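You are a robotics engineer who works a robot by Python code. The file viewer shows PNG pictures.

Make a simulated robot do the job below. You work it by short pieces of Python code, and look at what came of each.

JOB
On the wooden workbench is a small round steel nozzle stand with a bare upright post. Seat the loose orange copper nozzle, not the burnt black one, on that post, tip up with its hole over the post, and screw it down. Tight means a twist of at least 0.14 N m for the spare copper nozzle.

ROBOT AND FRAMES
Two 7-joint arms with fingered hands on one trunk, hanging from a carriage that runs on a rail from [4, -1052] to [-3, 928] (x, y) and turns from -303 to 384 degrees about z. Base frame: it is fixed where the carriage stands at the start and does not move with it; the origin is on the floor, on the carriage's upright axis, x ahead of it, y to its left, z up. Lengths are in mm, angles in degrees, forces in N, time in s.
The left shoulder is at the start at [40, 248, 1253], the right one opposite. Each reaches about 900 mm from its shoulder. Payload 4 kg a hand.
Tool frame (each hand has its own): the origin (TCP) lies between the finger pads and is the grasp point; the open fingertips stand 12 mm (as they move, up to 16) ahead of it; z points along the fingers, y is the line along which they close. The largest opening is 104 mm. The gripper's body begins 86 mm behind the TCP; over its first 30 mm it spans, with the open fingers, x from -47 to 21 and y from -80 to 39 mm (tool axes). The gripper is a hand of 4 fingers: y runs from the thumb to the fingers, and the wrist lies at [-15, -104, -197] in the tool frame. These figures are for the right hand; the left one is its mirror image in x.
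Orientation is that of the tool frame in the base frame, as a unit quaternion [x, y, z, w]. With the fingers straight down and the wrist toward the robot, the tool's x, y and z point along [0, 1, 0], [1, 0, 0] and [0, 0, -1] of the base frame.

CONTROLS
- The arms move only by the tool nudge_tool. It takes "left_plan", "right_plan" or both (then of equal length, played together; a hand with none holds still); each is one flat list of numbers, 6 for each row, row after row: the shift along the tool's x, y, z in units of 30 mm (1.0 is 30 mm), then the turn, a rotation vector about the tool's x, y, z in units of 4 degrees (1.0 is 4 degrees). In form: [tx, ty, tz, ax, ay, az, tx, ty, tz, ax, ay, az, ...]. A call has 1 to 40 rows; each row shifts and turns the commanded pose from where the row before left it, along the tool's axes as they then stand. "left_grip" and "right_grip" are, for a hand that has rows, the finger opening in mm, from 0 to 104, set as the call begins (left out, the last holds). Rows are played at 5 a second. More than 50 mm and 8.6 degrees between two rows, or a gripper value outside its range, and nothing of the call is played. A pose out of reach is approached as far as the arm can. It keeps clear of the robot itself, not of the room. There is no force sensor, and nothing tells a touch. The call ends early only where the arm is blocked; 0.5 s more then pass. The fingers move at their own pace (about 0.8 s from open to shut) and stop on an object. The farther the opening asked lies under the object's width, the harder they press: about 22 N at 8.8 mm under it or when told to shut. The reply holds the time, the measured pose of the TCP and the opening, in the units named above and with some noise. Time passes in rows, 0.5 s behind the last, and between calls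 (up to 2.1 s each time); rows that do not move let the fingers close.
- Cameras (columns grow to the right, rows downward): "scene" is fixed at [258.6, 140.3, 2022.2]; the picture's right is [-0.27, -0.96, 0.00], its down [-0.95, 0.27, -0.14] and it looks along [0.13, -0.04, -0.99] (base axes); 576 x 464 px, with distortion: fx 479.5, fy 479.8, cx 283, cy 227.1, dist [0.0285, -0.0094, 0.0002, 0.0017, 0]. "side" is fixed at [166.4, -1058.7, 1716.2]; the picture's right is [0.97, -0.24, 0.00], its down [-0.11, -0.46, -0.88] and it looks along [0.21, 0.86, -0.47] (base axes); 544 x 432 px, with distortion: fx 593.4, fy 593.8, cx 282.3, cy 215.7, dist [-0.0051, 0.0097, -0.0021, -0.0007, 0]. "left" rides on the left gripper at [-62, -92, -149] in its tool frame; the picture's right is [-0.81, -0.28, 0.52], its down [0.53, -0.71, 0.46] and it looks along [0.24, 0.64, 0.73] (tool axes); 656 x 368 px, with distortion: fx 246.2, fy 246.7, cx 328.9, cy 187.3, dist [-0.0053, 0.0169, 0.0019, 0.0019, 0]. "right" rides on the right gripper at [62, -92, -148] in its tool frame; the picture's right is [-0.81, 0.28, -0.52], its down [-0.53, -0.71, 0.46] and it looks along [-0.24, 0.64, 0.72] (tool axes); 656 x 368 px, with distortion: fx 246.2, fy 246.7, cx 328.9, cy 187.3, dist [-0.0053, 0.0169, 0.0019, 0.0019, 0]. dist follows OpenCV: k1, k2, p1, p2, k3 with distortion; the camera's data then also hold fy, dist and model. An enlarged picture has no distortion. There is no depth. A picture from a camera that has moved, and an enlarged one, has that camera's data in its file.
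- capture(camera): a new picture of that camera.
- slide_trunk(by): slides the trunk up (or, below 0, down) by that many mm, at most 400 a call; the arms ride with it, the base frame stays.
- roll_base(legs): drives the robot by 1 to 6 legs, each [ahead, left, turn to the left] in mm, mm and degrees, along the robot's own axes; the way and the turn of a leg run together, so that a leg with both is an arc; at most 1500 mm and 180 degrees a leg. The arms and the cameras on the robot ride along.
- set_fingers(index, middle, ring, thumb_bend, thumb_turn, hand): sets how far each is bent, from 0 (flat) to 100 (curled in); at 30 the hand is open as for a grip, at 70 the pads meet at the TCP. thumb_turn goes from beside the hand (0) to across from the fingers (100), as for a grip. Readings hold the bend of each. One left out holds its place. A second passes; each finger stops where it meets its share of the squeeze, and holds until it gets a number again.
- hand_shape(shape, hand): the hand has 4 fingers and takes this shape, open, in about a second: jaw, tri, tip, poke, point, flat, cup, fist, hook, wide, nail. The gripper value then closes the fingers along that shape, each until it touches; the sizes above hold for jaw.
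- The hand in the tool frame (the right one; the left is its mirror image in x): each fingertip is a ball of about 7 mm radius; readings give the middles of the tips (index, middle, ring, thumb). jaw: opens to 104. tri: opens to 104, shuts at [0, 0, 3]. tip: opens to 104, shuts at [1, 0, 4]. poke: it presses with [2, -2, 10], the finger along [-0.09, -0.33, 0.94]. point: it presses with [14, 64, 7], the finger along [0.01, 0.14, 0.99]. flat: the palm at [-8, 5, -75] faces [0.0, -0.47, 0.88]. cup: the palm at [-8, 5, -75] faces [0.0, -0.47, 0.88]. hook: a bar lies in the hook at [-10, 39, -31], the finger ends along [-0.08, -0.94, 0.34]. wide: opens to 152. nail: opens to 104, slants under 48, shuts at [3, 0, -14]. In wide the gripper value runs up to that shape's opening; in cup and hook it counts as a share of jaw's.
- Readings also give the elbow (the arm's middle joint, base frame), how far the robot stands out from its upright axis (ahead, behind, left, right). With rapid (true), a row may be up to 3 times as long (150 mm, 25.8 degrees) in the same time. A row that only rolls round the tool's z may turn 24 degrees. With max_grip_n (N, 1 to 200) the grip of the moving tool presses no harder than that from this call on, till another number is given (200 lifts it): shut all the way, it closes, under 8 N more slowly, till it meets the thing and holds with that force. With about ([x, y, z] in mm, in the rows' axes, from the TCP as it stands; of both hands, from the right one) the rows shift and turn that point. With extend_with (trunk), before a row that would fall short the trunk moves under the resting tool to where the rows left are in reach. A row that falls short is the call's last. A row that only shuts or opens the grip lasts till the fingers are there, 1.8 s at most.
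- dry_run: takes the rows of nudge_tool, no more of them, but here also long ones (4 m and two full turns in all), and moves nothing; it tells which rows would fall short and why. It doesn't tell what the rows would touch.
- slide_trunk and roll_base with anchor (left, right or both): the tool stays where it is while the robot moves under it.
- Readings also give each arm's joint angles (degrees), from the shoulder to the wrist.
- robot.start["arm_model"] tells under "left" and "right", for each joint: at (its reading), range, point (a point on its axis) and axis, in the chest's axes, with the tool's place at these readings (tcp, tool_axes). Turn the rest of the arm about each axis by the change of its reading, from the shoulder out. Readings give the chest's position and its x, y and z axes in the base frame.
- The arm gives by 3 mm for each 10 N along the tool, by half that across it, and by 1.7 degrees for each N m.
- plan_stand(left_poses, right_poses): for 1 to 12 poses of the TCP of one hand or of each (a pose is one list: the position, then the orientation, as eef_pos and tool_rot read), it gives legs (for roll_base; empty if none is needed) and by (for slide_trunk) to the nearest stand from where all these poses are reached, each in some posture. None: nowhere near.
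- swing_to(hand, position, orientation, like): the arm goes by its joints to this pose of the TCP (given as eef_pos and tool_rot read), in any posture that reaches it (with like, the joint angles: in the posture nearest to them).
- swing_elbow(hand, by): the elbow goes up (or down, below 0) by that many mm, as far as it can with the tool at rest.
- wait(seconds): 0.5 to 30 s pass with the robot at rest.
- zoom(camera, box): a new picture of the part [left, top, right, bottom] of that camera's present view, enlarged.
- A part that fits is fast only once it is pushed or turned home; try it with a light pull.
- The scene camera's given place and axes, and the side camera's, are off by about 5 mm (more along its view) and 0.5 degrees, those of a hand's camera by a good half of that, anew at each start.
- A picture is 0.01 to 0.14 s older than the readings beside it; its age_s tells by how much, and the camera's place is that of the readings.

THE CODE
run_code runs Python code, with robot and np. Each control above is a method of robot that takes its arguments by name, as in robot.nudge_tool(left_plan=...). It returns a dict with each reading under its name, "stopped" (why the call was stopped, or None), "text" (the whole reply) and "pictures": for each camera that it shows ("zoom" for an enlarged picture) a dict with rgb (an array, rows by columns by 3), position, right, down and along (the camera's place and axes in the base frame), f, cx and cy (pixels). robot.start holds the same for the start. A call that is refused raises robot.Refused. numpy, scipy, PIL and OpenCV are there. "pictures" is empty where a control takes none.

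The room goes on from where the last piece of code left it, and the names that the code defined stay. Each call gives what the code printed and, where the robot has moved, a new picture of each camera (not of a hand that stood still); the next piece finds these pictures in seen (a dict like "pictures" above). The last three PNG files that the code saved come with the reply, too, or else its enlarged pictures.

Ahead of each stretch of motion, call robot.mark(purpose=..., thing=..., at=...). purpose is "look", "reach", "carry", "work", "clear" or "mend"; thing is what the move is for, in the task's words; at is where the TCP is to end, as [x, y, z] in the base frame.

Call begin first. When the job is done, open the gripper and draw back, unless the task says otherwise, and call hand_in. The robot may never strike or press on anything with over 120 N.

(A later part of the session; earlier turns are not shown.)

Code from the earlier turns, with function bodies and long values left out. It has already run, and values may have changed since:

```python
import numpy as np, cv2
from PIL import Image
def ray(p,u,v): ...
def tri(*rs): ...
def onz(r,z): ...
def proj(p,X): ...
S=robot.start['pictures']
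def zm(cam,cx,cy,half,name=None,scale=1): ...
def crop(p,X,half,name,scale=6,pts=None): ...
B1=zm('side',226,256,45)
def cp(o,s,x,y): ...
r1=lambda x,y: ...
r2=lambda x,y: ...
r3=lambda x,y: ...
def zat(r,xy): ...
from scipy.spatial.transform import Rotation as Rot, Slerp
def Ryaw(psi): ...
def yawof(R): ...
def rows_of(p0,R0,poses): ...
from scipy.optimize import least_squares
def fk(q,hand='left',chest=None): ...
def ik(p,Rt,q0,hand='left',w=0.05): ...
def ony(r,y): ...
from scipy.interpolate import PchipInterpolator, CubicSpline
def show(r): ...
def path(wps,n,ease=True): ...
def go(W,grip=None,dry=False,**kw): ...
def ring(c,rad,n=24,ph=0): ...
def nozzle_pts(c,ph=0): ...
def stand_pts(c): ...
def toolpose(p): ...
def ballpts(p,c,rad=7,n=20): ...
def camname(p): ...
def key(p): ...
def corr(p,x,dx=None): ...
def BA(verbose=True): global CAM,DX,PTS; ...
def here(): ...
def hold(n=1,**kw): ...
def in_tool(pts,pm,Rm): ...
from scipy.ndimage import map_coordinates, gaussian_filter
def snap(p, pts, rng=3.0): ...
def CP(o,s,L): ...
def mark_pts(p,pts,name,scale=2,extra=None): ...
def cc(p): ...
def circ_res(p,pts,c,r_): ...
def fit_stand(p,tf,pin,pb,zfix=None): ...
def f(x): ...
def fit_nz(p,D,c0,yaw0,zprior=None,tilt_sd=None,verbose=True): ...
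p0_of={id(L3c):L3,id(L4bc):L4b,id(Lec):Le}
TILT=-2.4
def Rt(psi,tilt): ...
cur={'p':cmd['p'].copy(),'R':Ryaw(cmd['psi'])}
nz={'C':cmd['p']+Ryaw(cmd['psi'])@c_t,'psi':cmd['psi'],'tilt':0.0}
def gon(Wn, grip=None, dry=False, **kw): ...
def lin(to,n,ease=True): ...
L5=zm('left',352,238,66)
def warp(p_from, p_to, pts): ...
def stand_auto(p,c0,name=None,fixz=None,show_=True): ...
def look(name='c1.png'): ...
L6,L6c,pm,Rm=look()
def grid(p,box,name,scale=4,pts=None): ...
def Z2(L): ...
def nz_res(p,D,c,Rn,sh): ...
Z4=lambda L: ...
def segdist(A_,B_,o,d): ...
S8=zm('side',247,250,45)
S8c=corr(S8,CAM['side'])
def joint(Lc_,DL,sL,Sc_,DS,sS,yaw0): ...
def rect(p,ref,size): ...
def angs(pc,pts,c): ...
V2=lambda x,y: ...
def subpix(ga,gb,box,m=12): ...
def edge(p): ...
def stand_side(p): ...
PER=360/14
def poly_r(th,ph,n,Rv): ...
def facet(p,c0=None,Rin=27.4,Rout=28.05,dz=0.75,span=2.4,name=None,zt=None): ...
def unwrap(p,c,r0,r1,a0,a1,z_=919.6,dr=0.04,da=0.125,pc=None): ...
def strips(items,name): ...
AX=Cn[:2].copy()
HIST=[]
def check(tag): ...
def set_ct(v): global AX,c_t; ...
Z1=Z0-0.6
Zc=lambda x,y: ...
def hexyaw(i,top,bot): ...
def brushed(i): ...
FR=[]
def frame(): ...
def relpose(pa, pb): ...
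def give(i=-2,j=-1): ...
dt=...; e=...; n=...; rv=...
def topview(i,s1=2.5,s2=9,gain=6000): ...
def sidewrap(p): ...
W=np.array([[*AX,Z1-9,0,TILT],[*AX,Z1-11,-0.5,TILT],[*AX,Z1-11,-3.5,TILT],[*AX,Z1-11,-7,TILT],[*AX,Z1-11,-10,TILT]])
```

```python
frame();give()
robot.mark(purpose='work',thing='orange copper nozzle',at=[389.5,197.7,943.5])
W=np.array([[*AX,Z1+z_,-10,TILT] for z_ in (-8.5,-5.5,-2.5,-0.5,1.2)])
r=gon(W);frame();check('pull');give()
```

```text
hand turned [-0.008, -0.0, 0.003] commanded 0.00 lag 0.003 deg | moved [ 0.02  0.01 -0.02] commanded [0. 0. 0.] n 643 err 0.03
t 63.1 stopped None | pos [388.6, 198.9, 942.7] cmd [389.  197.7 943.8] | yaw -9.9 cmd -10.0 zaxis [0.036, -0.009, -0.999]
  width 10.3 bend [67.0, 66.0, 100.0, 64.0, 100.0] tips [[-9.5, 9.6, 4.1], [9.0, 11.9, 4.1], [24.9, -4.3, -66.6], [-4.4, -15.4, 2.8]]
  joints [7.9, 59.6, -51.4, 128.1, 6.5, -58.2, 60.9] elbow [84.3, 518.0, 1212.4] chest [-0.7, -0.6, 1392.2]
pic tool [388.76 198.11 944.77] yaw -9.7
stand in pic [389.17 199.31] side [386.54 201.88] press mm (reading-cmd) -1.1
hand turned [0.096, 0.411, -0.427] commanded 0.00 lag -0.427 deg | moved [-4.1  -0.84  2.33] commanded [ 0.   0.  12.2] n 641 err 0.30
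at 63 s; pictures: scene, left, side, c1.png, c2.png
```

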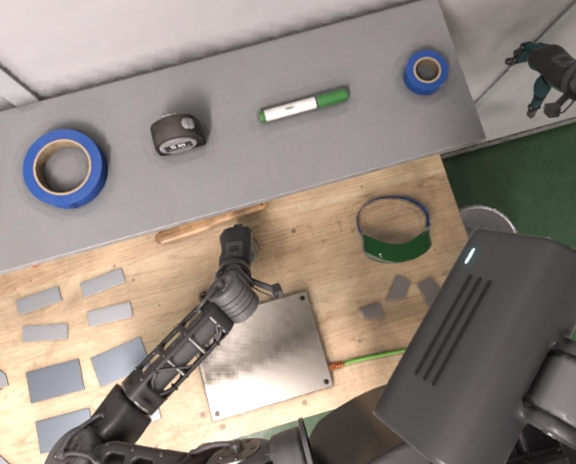

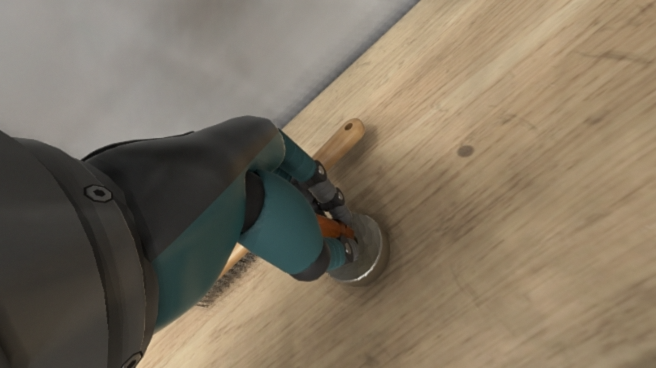

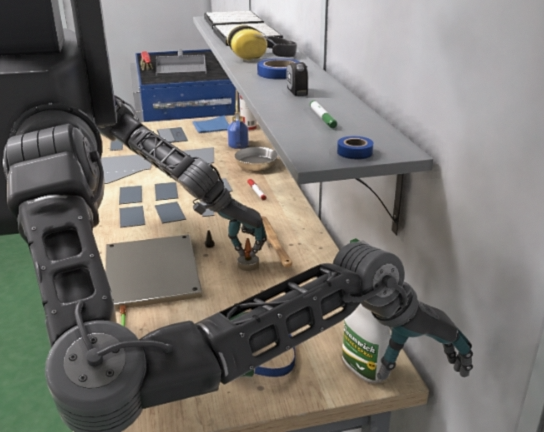

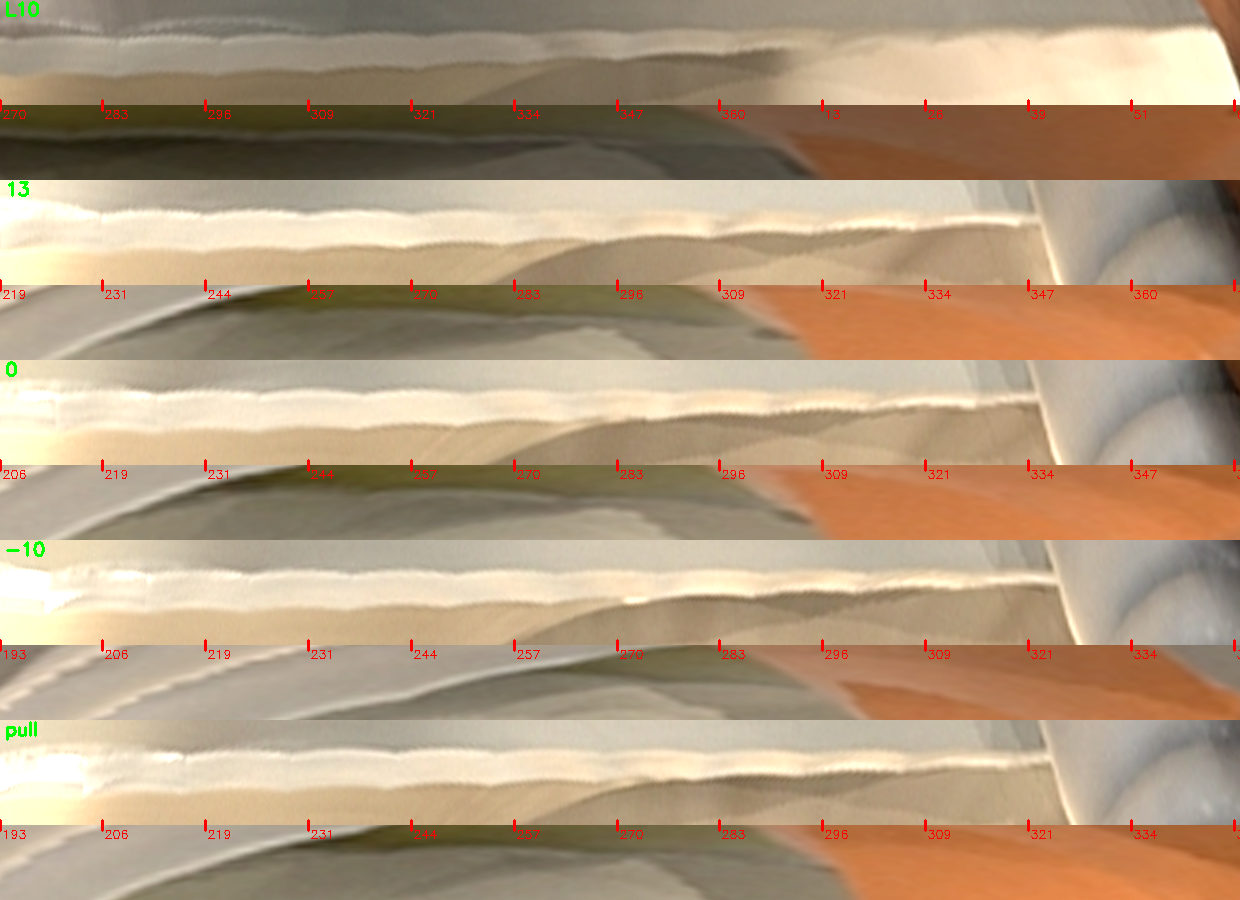

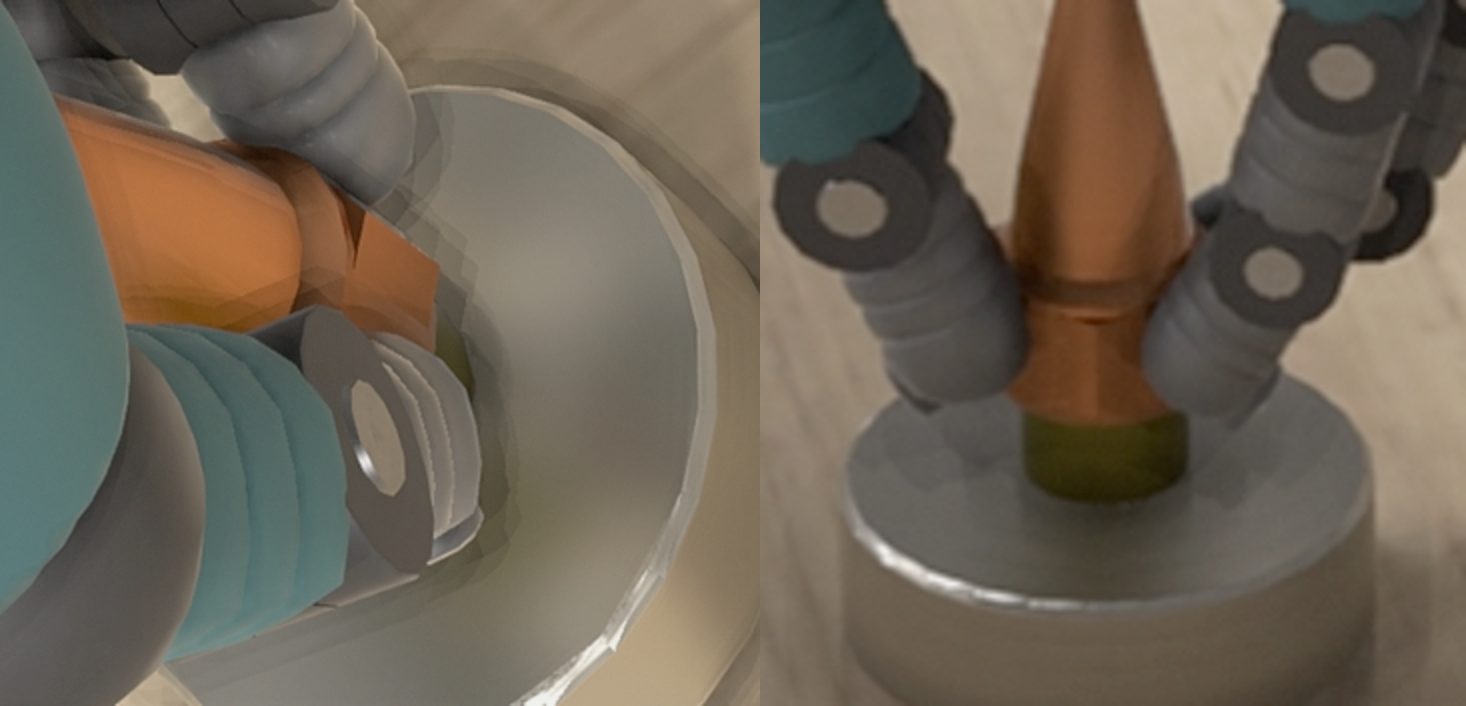

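```python
robot.mark(purpose='mend',thing='nozzle stand',at=[390,197.5,940.5])
W=np.array([[*AX,Z1+z_,a_,TILT] for z_,a_ in ((2.0,-8.5),(2.2,-3),(2.2,4),(2.2,11),(2.0,17),(1.2,20),(-0.4,20.5),(-1.8,20.5),(-2.6,20.5))])
r=gon(W);check('down')
```

```text
t 65.2 stopped None | pos [390.2, 199.1, 941.2] cmd [389.7 197.4 940. ] | yaw 20.2 cmd 20.5 zaxis [0.038, 0.01, -0.999]
  width 10.7 bend [67.0, 67.0, 100.0, 64.0, 99.0] tips [[-9.5, 9.6, 4.1], [9.8, 11.9, 3.5], [24.9, -4.3, -66.6], [-5.4, -14.8, 3.3]]
  joints [4.8, 45.8, -49.2, 126.5, -6.6, -83.6, 80.6] elbow [78.5, 463.3, 1154.4] chest [-0.7, 0.4, 1393.6]
pic tool [391.38 197.27 942.61] yaw 20.4
stand in pic [390.18 198.34] side [387.95 199.36] press mm (reading-cmd) 1.2
at 65 s; pictures: scene, left, side, c1.png, c2.png
```

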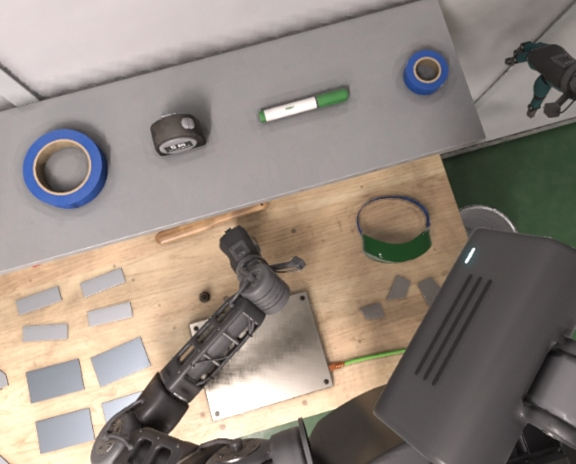

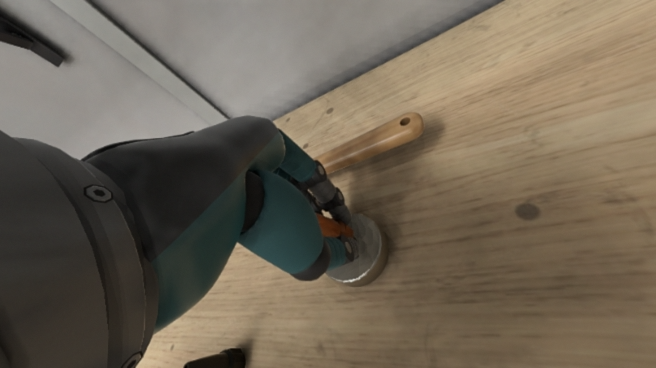

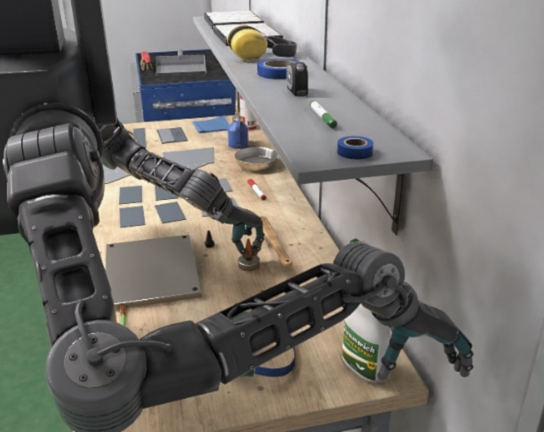

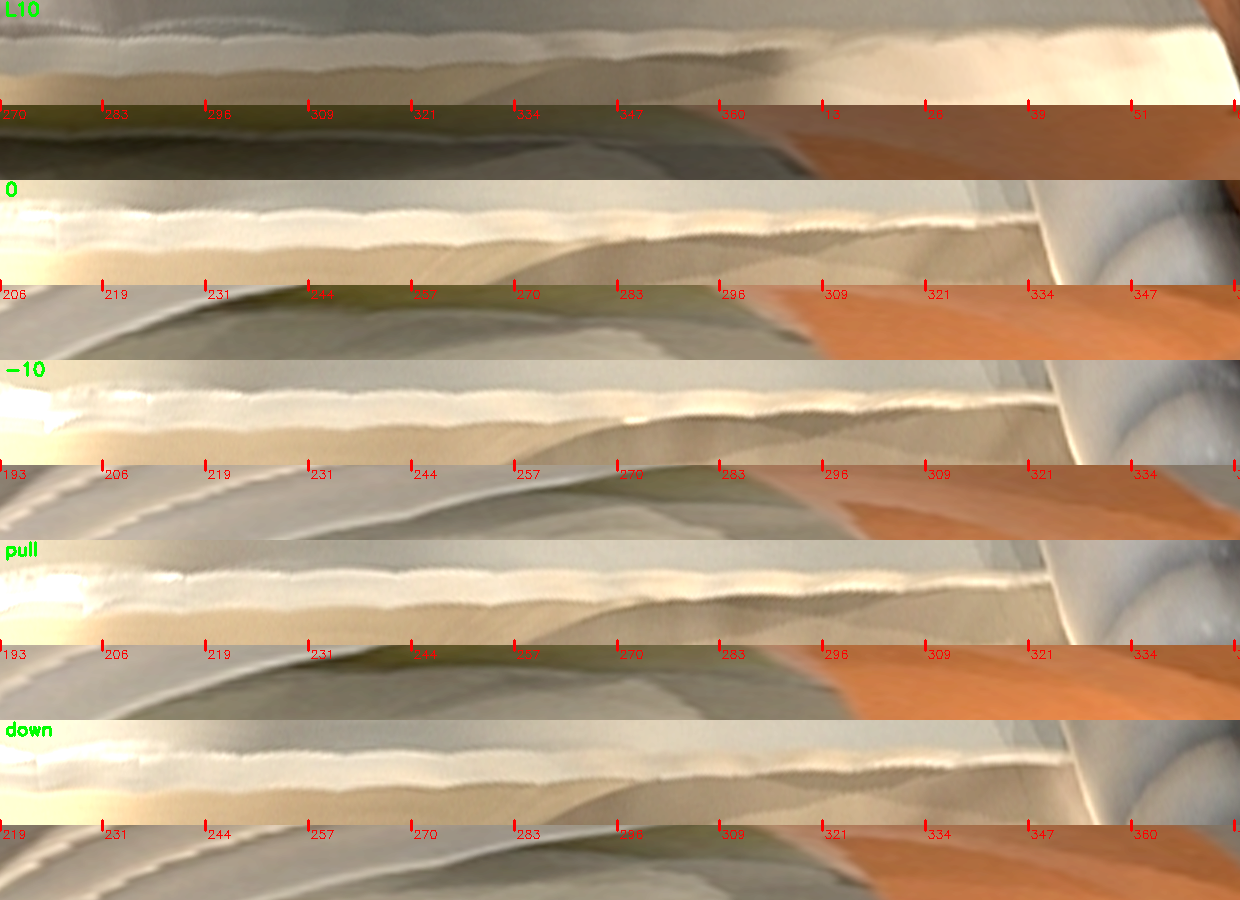

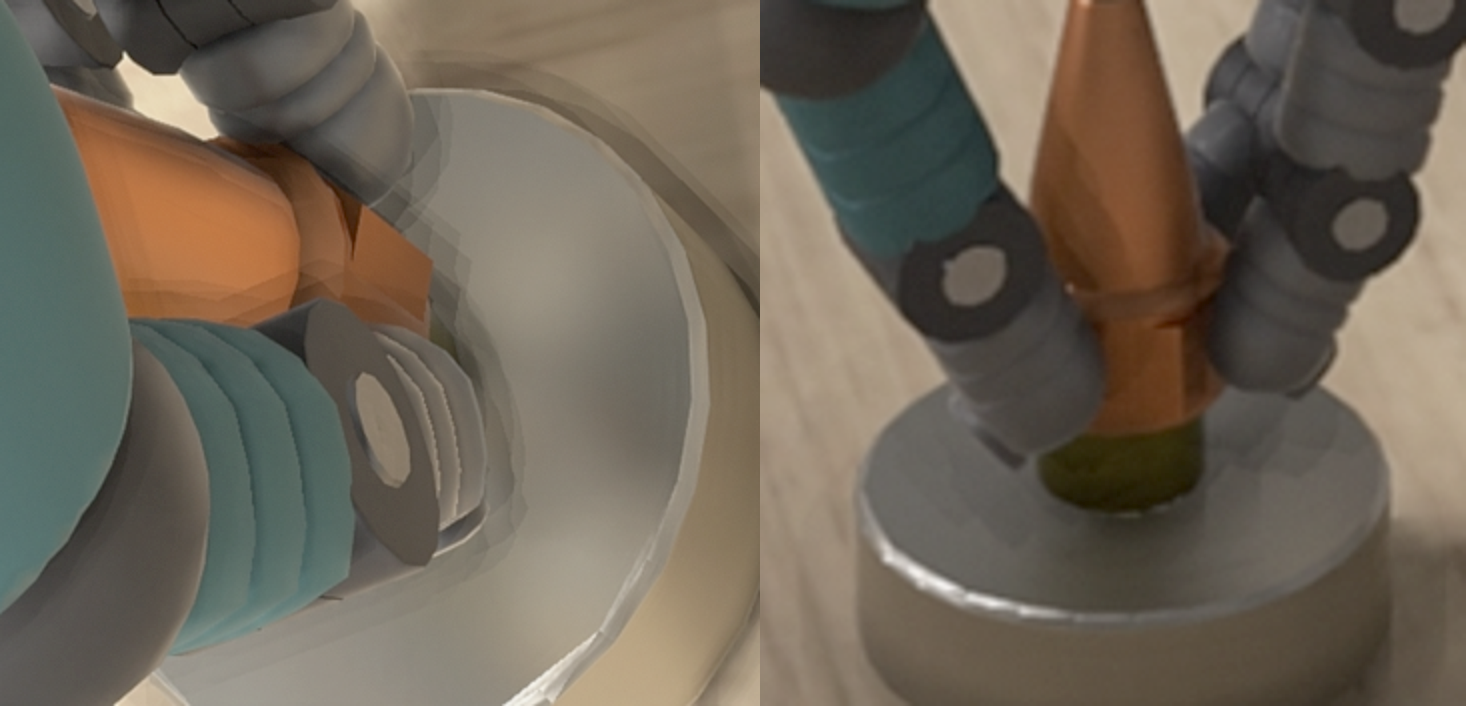

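```python
robot.mark(purpose='clear',thing='orange copper nozzle',at=[305,265,1075])
W=[[*AX,Z1-1.8,20.5,TILT],[*AX,Z1-0.5,20.5,TILT]]
K=np.array([[*AX,Z1-0.5,20.5,TILT],[AX[0]-1,AX[1]+1,Z1+50,19,TILT],[365,216,1025,10,-1.5],[305,265,1062,-5,0]])
d=np.r_[0,np.cumsum(np.linalg.norm(np.diff(K[:,:3],axis=0),axis=1))];s_=np.linspace(0,1,12)[1:];s_=0.4*s_+0.6*(3*s_**2-2*s_**3)
W=np.vstack([W,PchipInterpolator(d/d[-1],K)(s_)])
r=gon(W,grip=70)
SF=zm('side',247,250,45);AF=zm('scene',244,262,48)
crop(corr(SF,CAM['side']),[388,200,940],110,'c1.png',4);crop(corr(AF,CAM['scene']),[388,200,935],90,'c2.png',5)
print('stand now',stand_side(SF))
```

```text
t 68.4 stopped None | pos [364.4, 216.3, 1039.4] cmd [ 304.9  263.7 1074.9] | yaw 9.7 cmd -5.0 zaxis [0.021, 0.006, -1.0]
  width 71.0 bend [43.0, 43.0, 95.0, 43.0, 99.0] tips [[-8.2, 42.2, 3.8], [8.7, 42.1, 2.9], [25.1, -7.5, -55.4], [-0.1, -43.0, 3.6]]
  joints [5.1, 59.7, -40.5, 143.8, 9.2, -85.2, 72.6] elbow [78.2, 517.5, 1213.8] chest [0.0, -0.1, 1393.8]
time: 68.4
left_eef_pos: [364.4, 216.3, 1039.4]
left_tool_rot: [0.645, 0.764, 0.009, 0.006]
left_gripper_width: 71.0
left_shape: tri
left_bend: [43.0, 43.0, 95.0, 43.0, 99.0]
left_fingertips: [[-8.2, 42.2, 3.8], [8.7, 42.1, 2.9], [25.1, -7.5, -55.4], [-0.1, -43.0, 3.6]]
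left_joint angles: [5.1, 59.7, -40.5, 143.8, 9.2, -85.2, 72.6]
left_elbow: [78.2, 517.5, 1213.8]
left hand out of reach, approached as far as the arm can: row 9 (row 9: joint 4 at its end (1 is at the shoulder); short by 22.0 mm and 4.0 degrees)
right_eef_pos: [537.3, -436.0, 1089.0]
right_tool_rot: [0.707, 0.707, 0.0, 0.0]
right_gripper_width: 103.6
right_shape: jaw
right_bend: [30.0, 30.0, 30.0, 30.0, 97.0]
right_fingertips: [[6.0, 58.3, 2.1], [-11.0, 58.7, 3.9], [-27.6, 59.2, 0.2], [-0.1, -59.3, 2.0]]
right_joint angles: [9.5, 66.1, -11.3, 106.5, 53.6, -61.0, 22.6]
right_elbow: [90.2, -541.9, 1265.3]
left joints allow a turn about the tool's z of: [260.0, -70.0]
trunk travel left (down, up): [-515.0, 248.0]
robot x, y, heading: [-3.0, 0.0, -0.0]
stands out: [613.0, 94.0, 594.0, 620.0]
chest position: [0.0, -0.1, 1393.8]
chest axes: [[1.0, -0.0001, 0.0], [0.0001, 1.0, -0.0003], [0.0, 0.0003, 1.0]]
c1.png origin 172 120 scale 4
c2.png origin 200 49 scale 5
stand now [387.89 199.31 919.6 ]
at 68 s; pictures: scene, left, side, c1.png, c2.png
```

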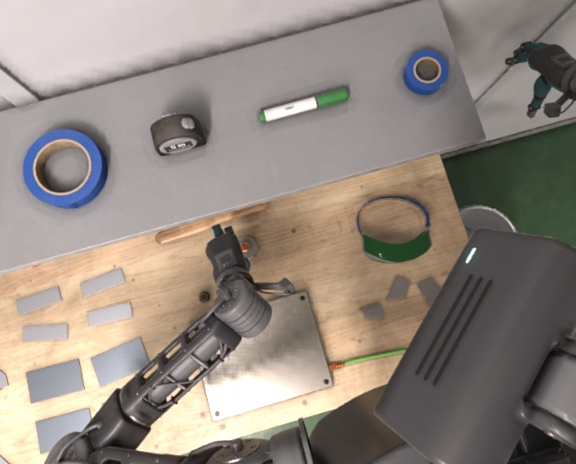

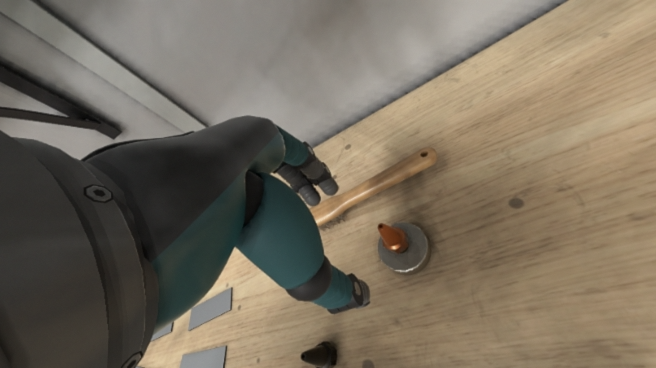

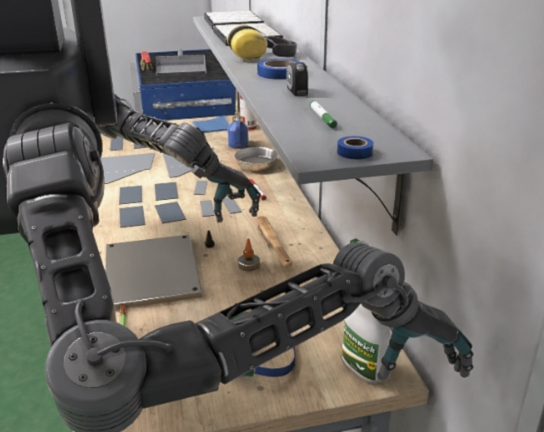

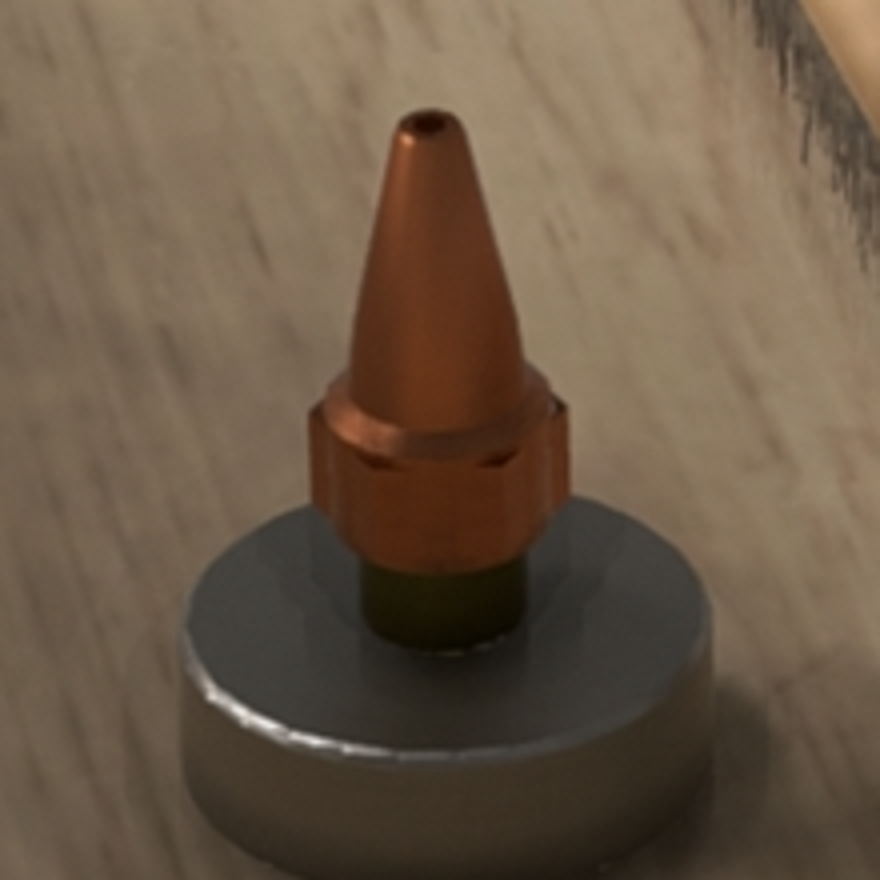

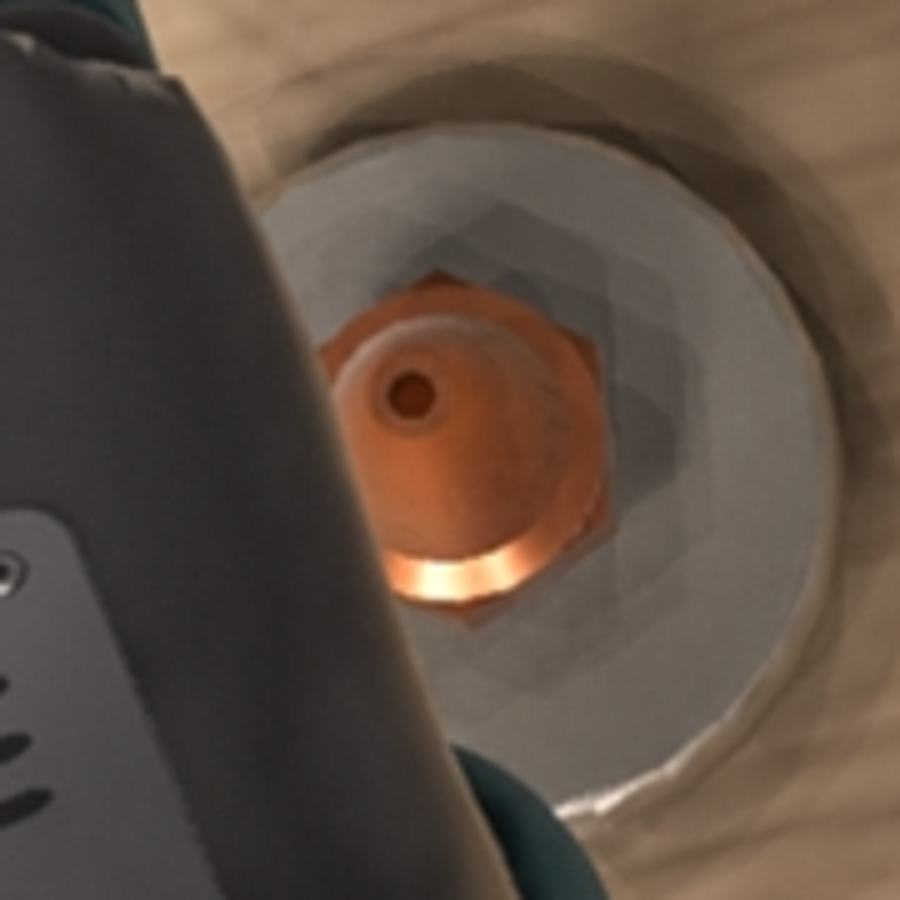

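```python
LF=zm('left',402,247,55);LFc=corr(LF,CAM['left']);p0_of[id(LFc)]=LF
Image.fromarray((255*(LF['rgb']/255.)**.7).astype(np.uint8)).resize((1312,int(LF['rgb'].shape[0]*2)),Image.BICUBIC).save('c1.png')
p1=np.array(r['left_eef_pos']);R1=Rot.from_quat(r['left_tool_rot']).as_matrix()
s_=np.linspace(0,1,6)[1:];s_=0.5*s_+0.5*(3*s_**2-2*s_**3)
plan=rows_of(p1,R1,[(p1+k*np.array([18,95,18]),R1) for k in s_])
d=robot.dry_run(left_plan=plan);print(d['text'])
if 'every row' in d['text']:
    robot.mark(purpose='clear',thing='orange copper nozzle',at=[382,311,1057])
    r=robot.nudge_tool(left_plan=plan);show(r)
SF=zm('side',247,250,45);AF=zm('scene',244,262,48)
tiles=[]
for nm,p in (('13',HIST[7][3]),('0',HIST[8][3]),('-10',HIST[9][3]),('end',SF)):
    dd=subpix(edge(B1),edge(p),(208,275,356,312));u=proj(S8c,[388.03,203.09,919.6])[0]+dd;k=6
    t=cv2.warpAffine(rect(p,S8,(544,435)),np.array([[k,0,-k*(u[0]-32)],[0,k,-k*(u[1]-72)]]),(64*k,92*k),flags=cv2.INTER_CUBIC);t=(255*(t/255.)**.6).astype(np.uint8)
    col=t[:,28*k:36*k].astype(float).mean(1);gr=np.linalg.norm(col[4:]-col[:-4],axis=1)
    print(nm,[(i+2,round(gr[i])) for i in range(3,len(gr)-3) if gr[i]==gr[i-3:i+4].max() and gr[i]>9]);cv2.putText(t,nm,(20,20),0,.7,(0,255,0),2);tiles.append(t)
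Image.fromarray(np.hstack(tiles)).save('c2.png')
crop(corr(AF,CAM['scene']),[388,200,935],90,'c3.png',5)
```

```text
every row is in reach
left fingertips at the last pose, as now bent (base frame): [[427.0, 311.0, 1054.0], [424.0, 328.0, 1055.0], [372.0, 335.0, 1113.0], [342.0, 304.0, 1053.0]]
t 69.8 stopped None | pos [383.2, 311.7, 1057.0] cmd [ 304.9  263.7 1074.9] | yaw 9.7 cmd -5.0 zaxis [0.021, 0.006, -1.0]
  width 71.0 bend [43.0, 43.0, 95.0, 43.0, 99.0] tips [[-8.2, 42.2, 3.8], [8.7, 42.1, 2.9], [25.1, -7.5, -55.4], [-0.1, -43.0, 3.6]]
  joints [-3.0, 86.6, -27.5, 141.9, 23.8, -63.3, 80.6] elbow [66.8, 570.5, 1358.5] chest [0.0, 0.3, 1393.8]
13 [(159, 19), (203, 11), (215, 16), (222, 13), (374, 16), (489, 23)]
0 [(162, 25), (172, 9), (217, 28), (224, 31), (376, 14), (487, 34), (500, 9)]
-10 [(161, 23), (218, 27), (227, 29), (377, 19), (488, 34), (502, 10)]
end [(160, 10), (203, 9), (376, 18), (490, 30), (499, 23)]
c3.png origin 200 49 scale 5
at 70 s; pictures: scene, left, side, c1.png, c2.png, c3.png
```

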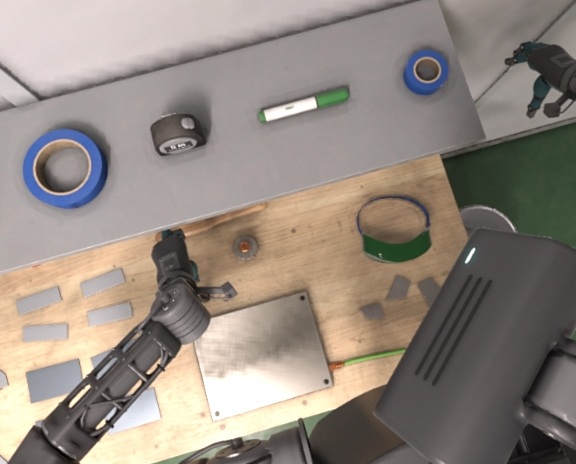

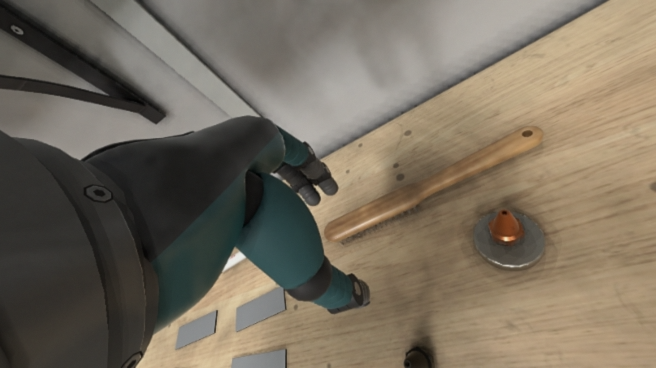

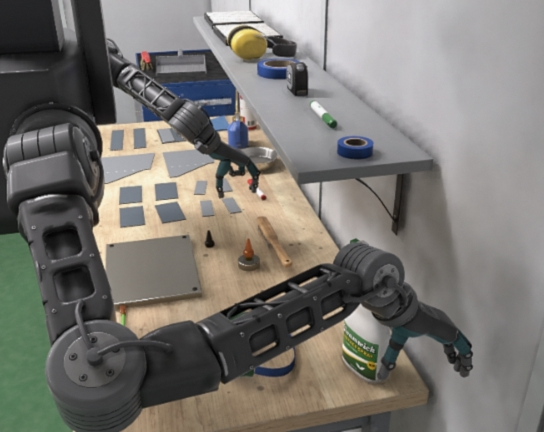

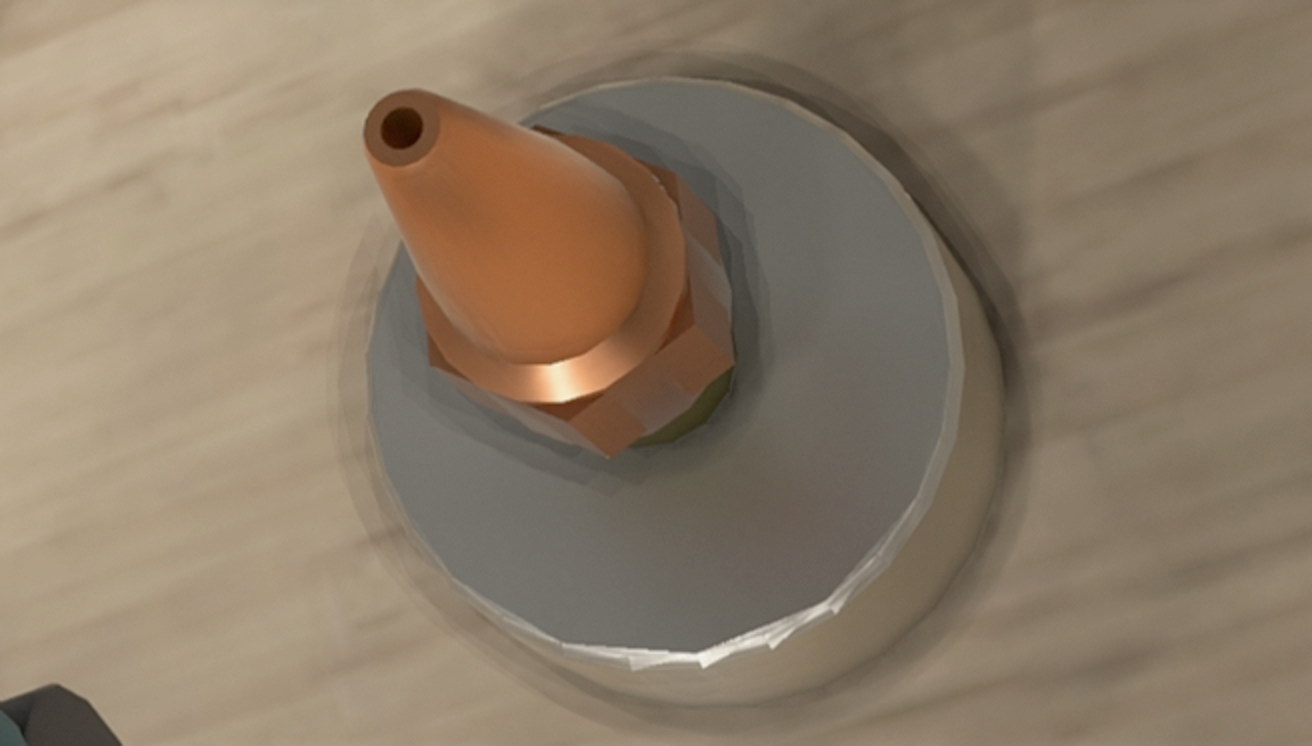

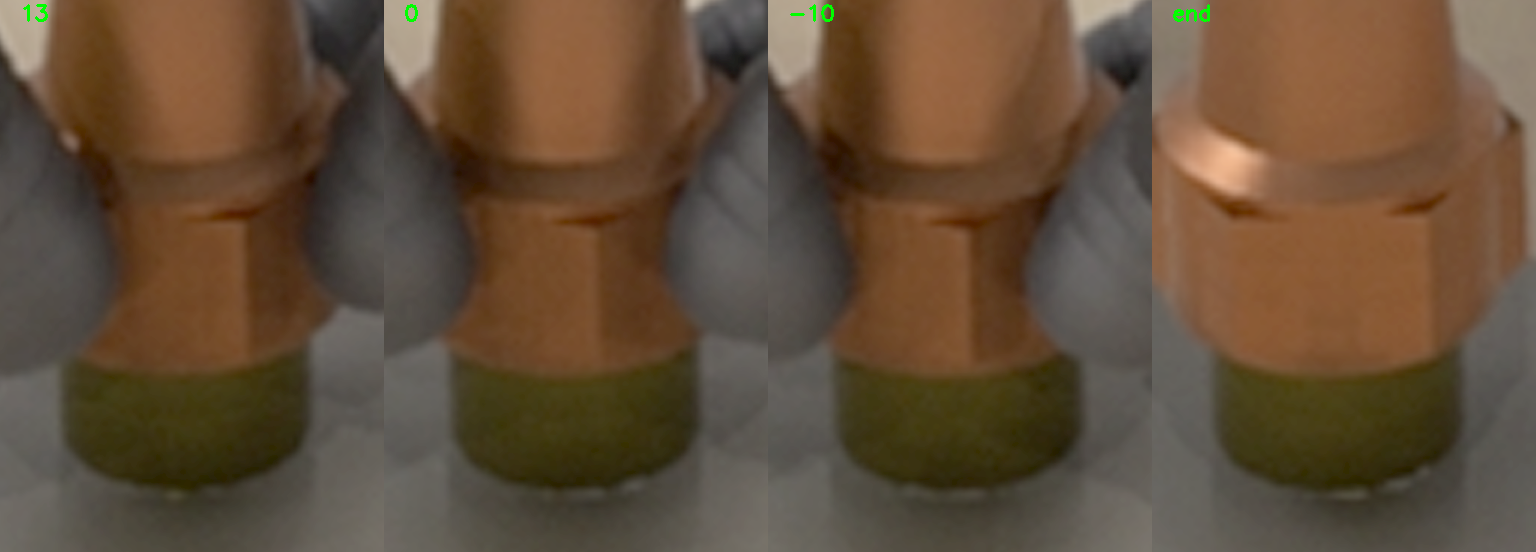

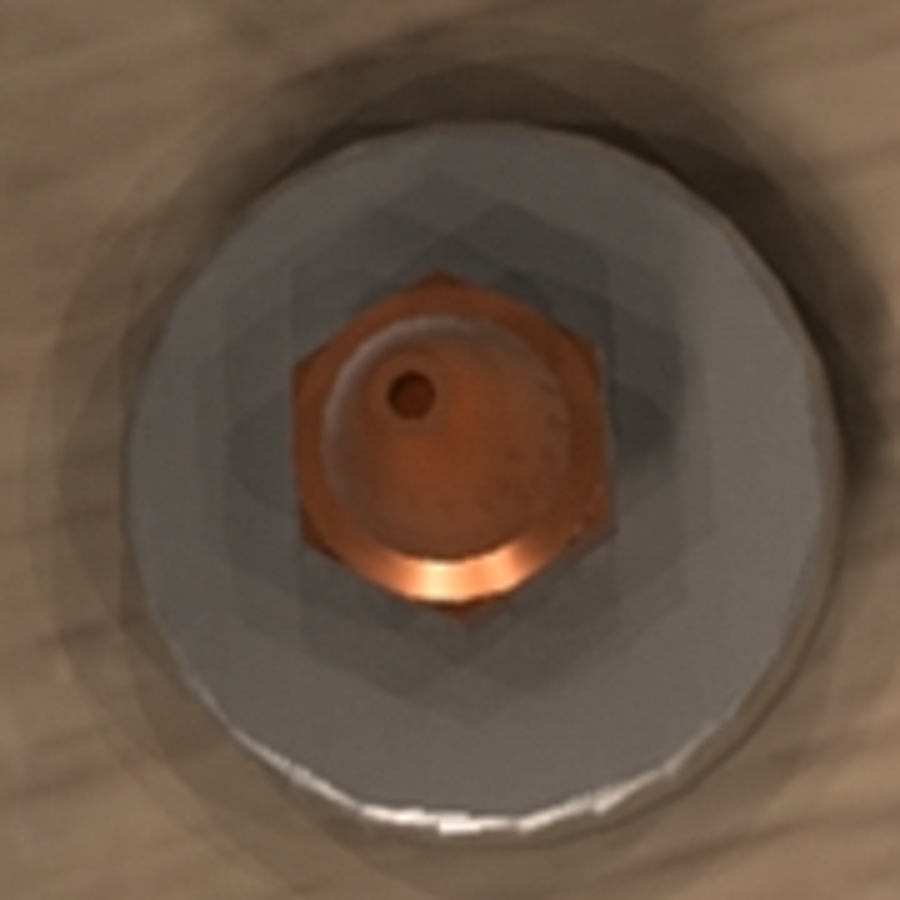

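```python
DF={'v':{(300,1):V2(675,174),(300,0):V2(717,223),(240,1):V2(695,323),(240,0):V2(735,364),(180,1):V2(570,421),(180,0):V2(610,458),(120,1):V2(429,364),(0,1):V2(536,125)},'tip':V2(401,128)}
xF,RF=fit_nz(LFc,DF,[389,199,931],-10,(931,.7))
vs=Z2([(564,645),(700,653),(829,601)])
tfF=snap(LF,Z2([(600,88),(680,80),(790,104),(880,175),(936,270),(950,370),(930,470),(885,545),(829,601),(765,629),(700,653),(630,650),(564,645),(450,575),(390,480),(369,360),(385,285)]),1.5)
sF=fit_stand(LFc,tfF,[],[],919.6);aF=angs(LFc,vs,sF)[0];print('stand facets',aF,aF%PER,'(start 10.0)')
print('nozzle offset',xF[:2]-sF[:2])
# corner angle in the side camera at full twist and at the end
azi=np.degrees(np.arctan2(S['side']['position'][1]-200,S['side']['position'][0]-389))
print('corner at full twist',azi+3.6,'end',azi+28.3,'end by hand camera',(xF[5]+300)%360-360)
Sn=robot.capture(camera='scene')['pictures']['scene']
Image.fromarray(np.hstack([S['scene']['rgb'],Sn['rgb']])).save('c1.png')
```

```text
c [388.61 198.33 930.54] tilt xy [-0.2  0.6] yaw -11.3 sd [0.23 0.13 0.55 0.21 0.23 0.25] rms 0.18 | tool: c [-22.17  17.32 109.55] axis [0.36 2.  ]
[388.69 198.06 919.  ] [-0.06 -0.07  0.32 -0.37 -0.32 -0.12 -0.03  0.14  0.22 -0.36  0.22 -0.42  0.13  0.02 -0.24  0.09 -0.37]
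stand facets [147.1 172.6 197.9] [18.53 18.31 17.9 ] (start 10.0)
nozzle offset [-0.09  0.26]
corner at full twist -96.42901225421691 end -71.72901225421691 end by hand camera -71.28189680766803
at 70 s; pictures: c1.png
```

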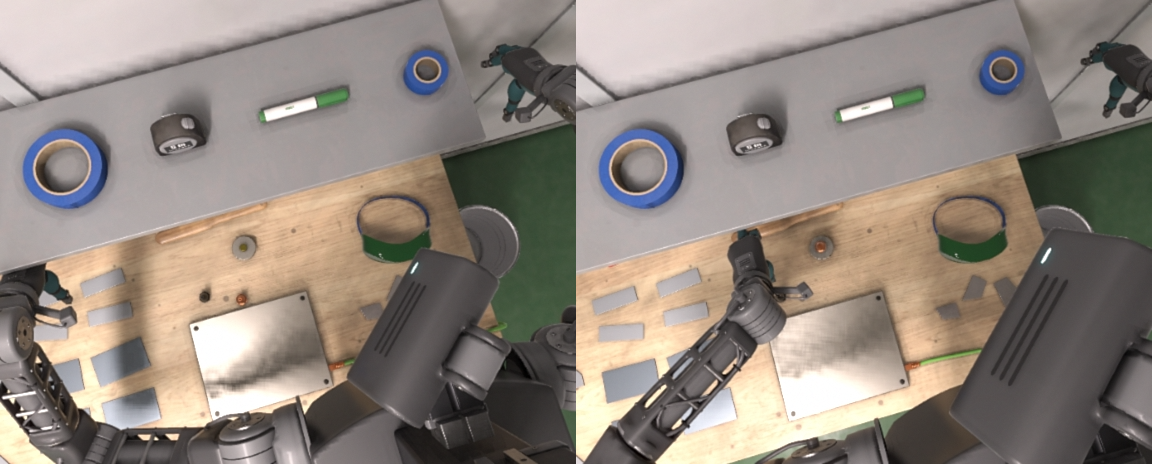

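Request:
hand_in()

```text
Handed in.
```

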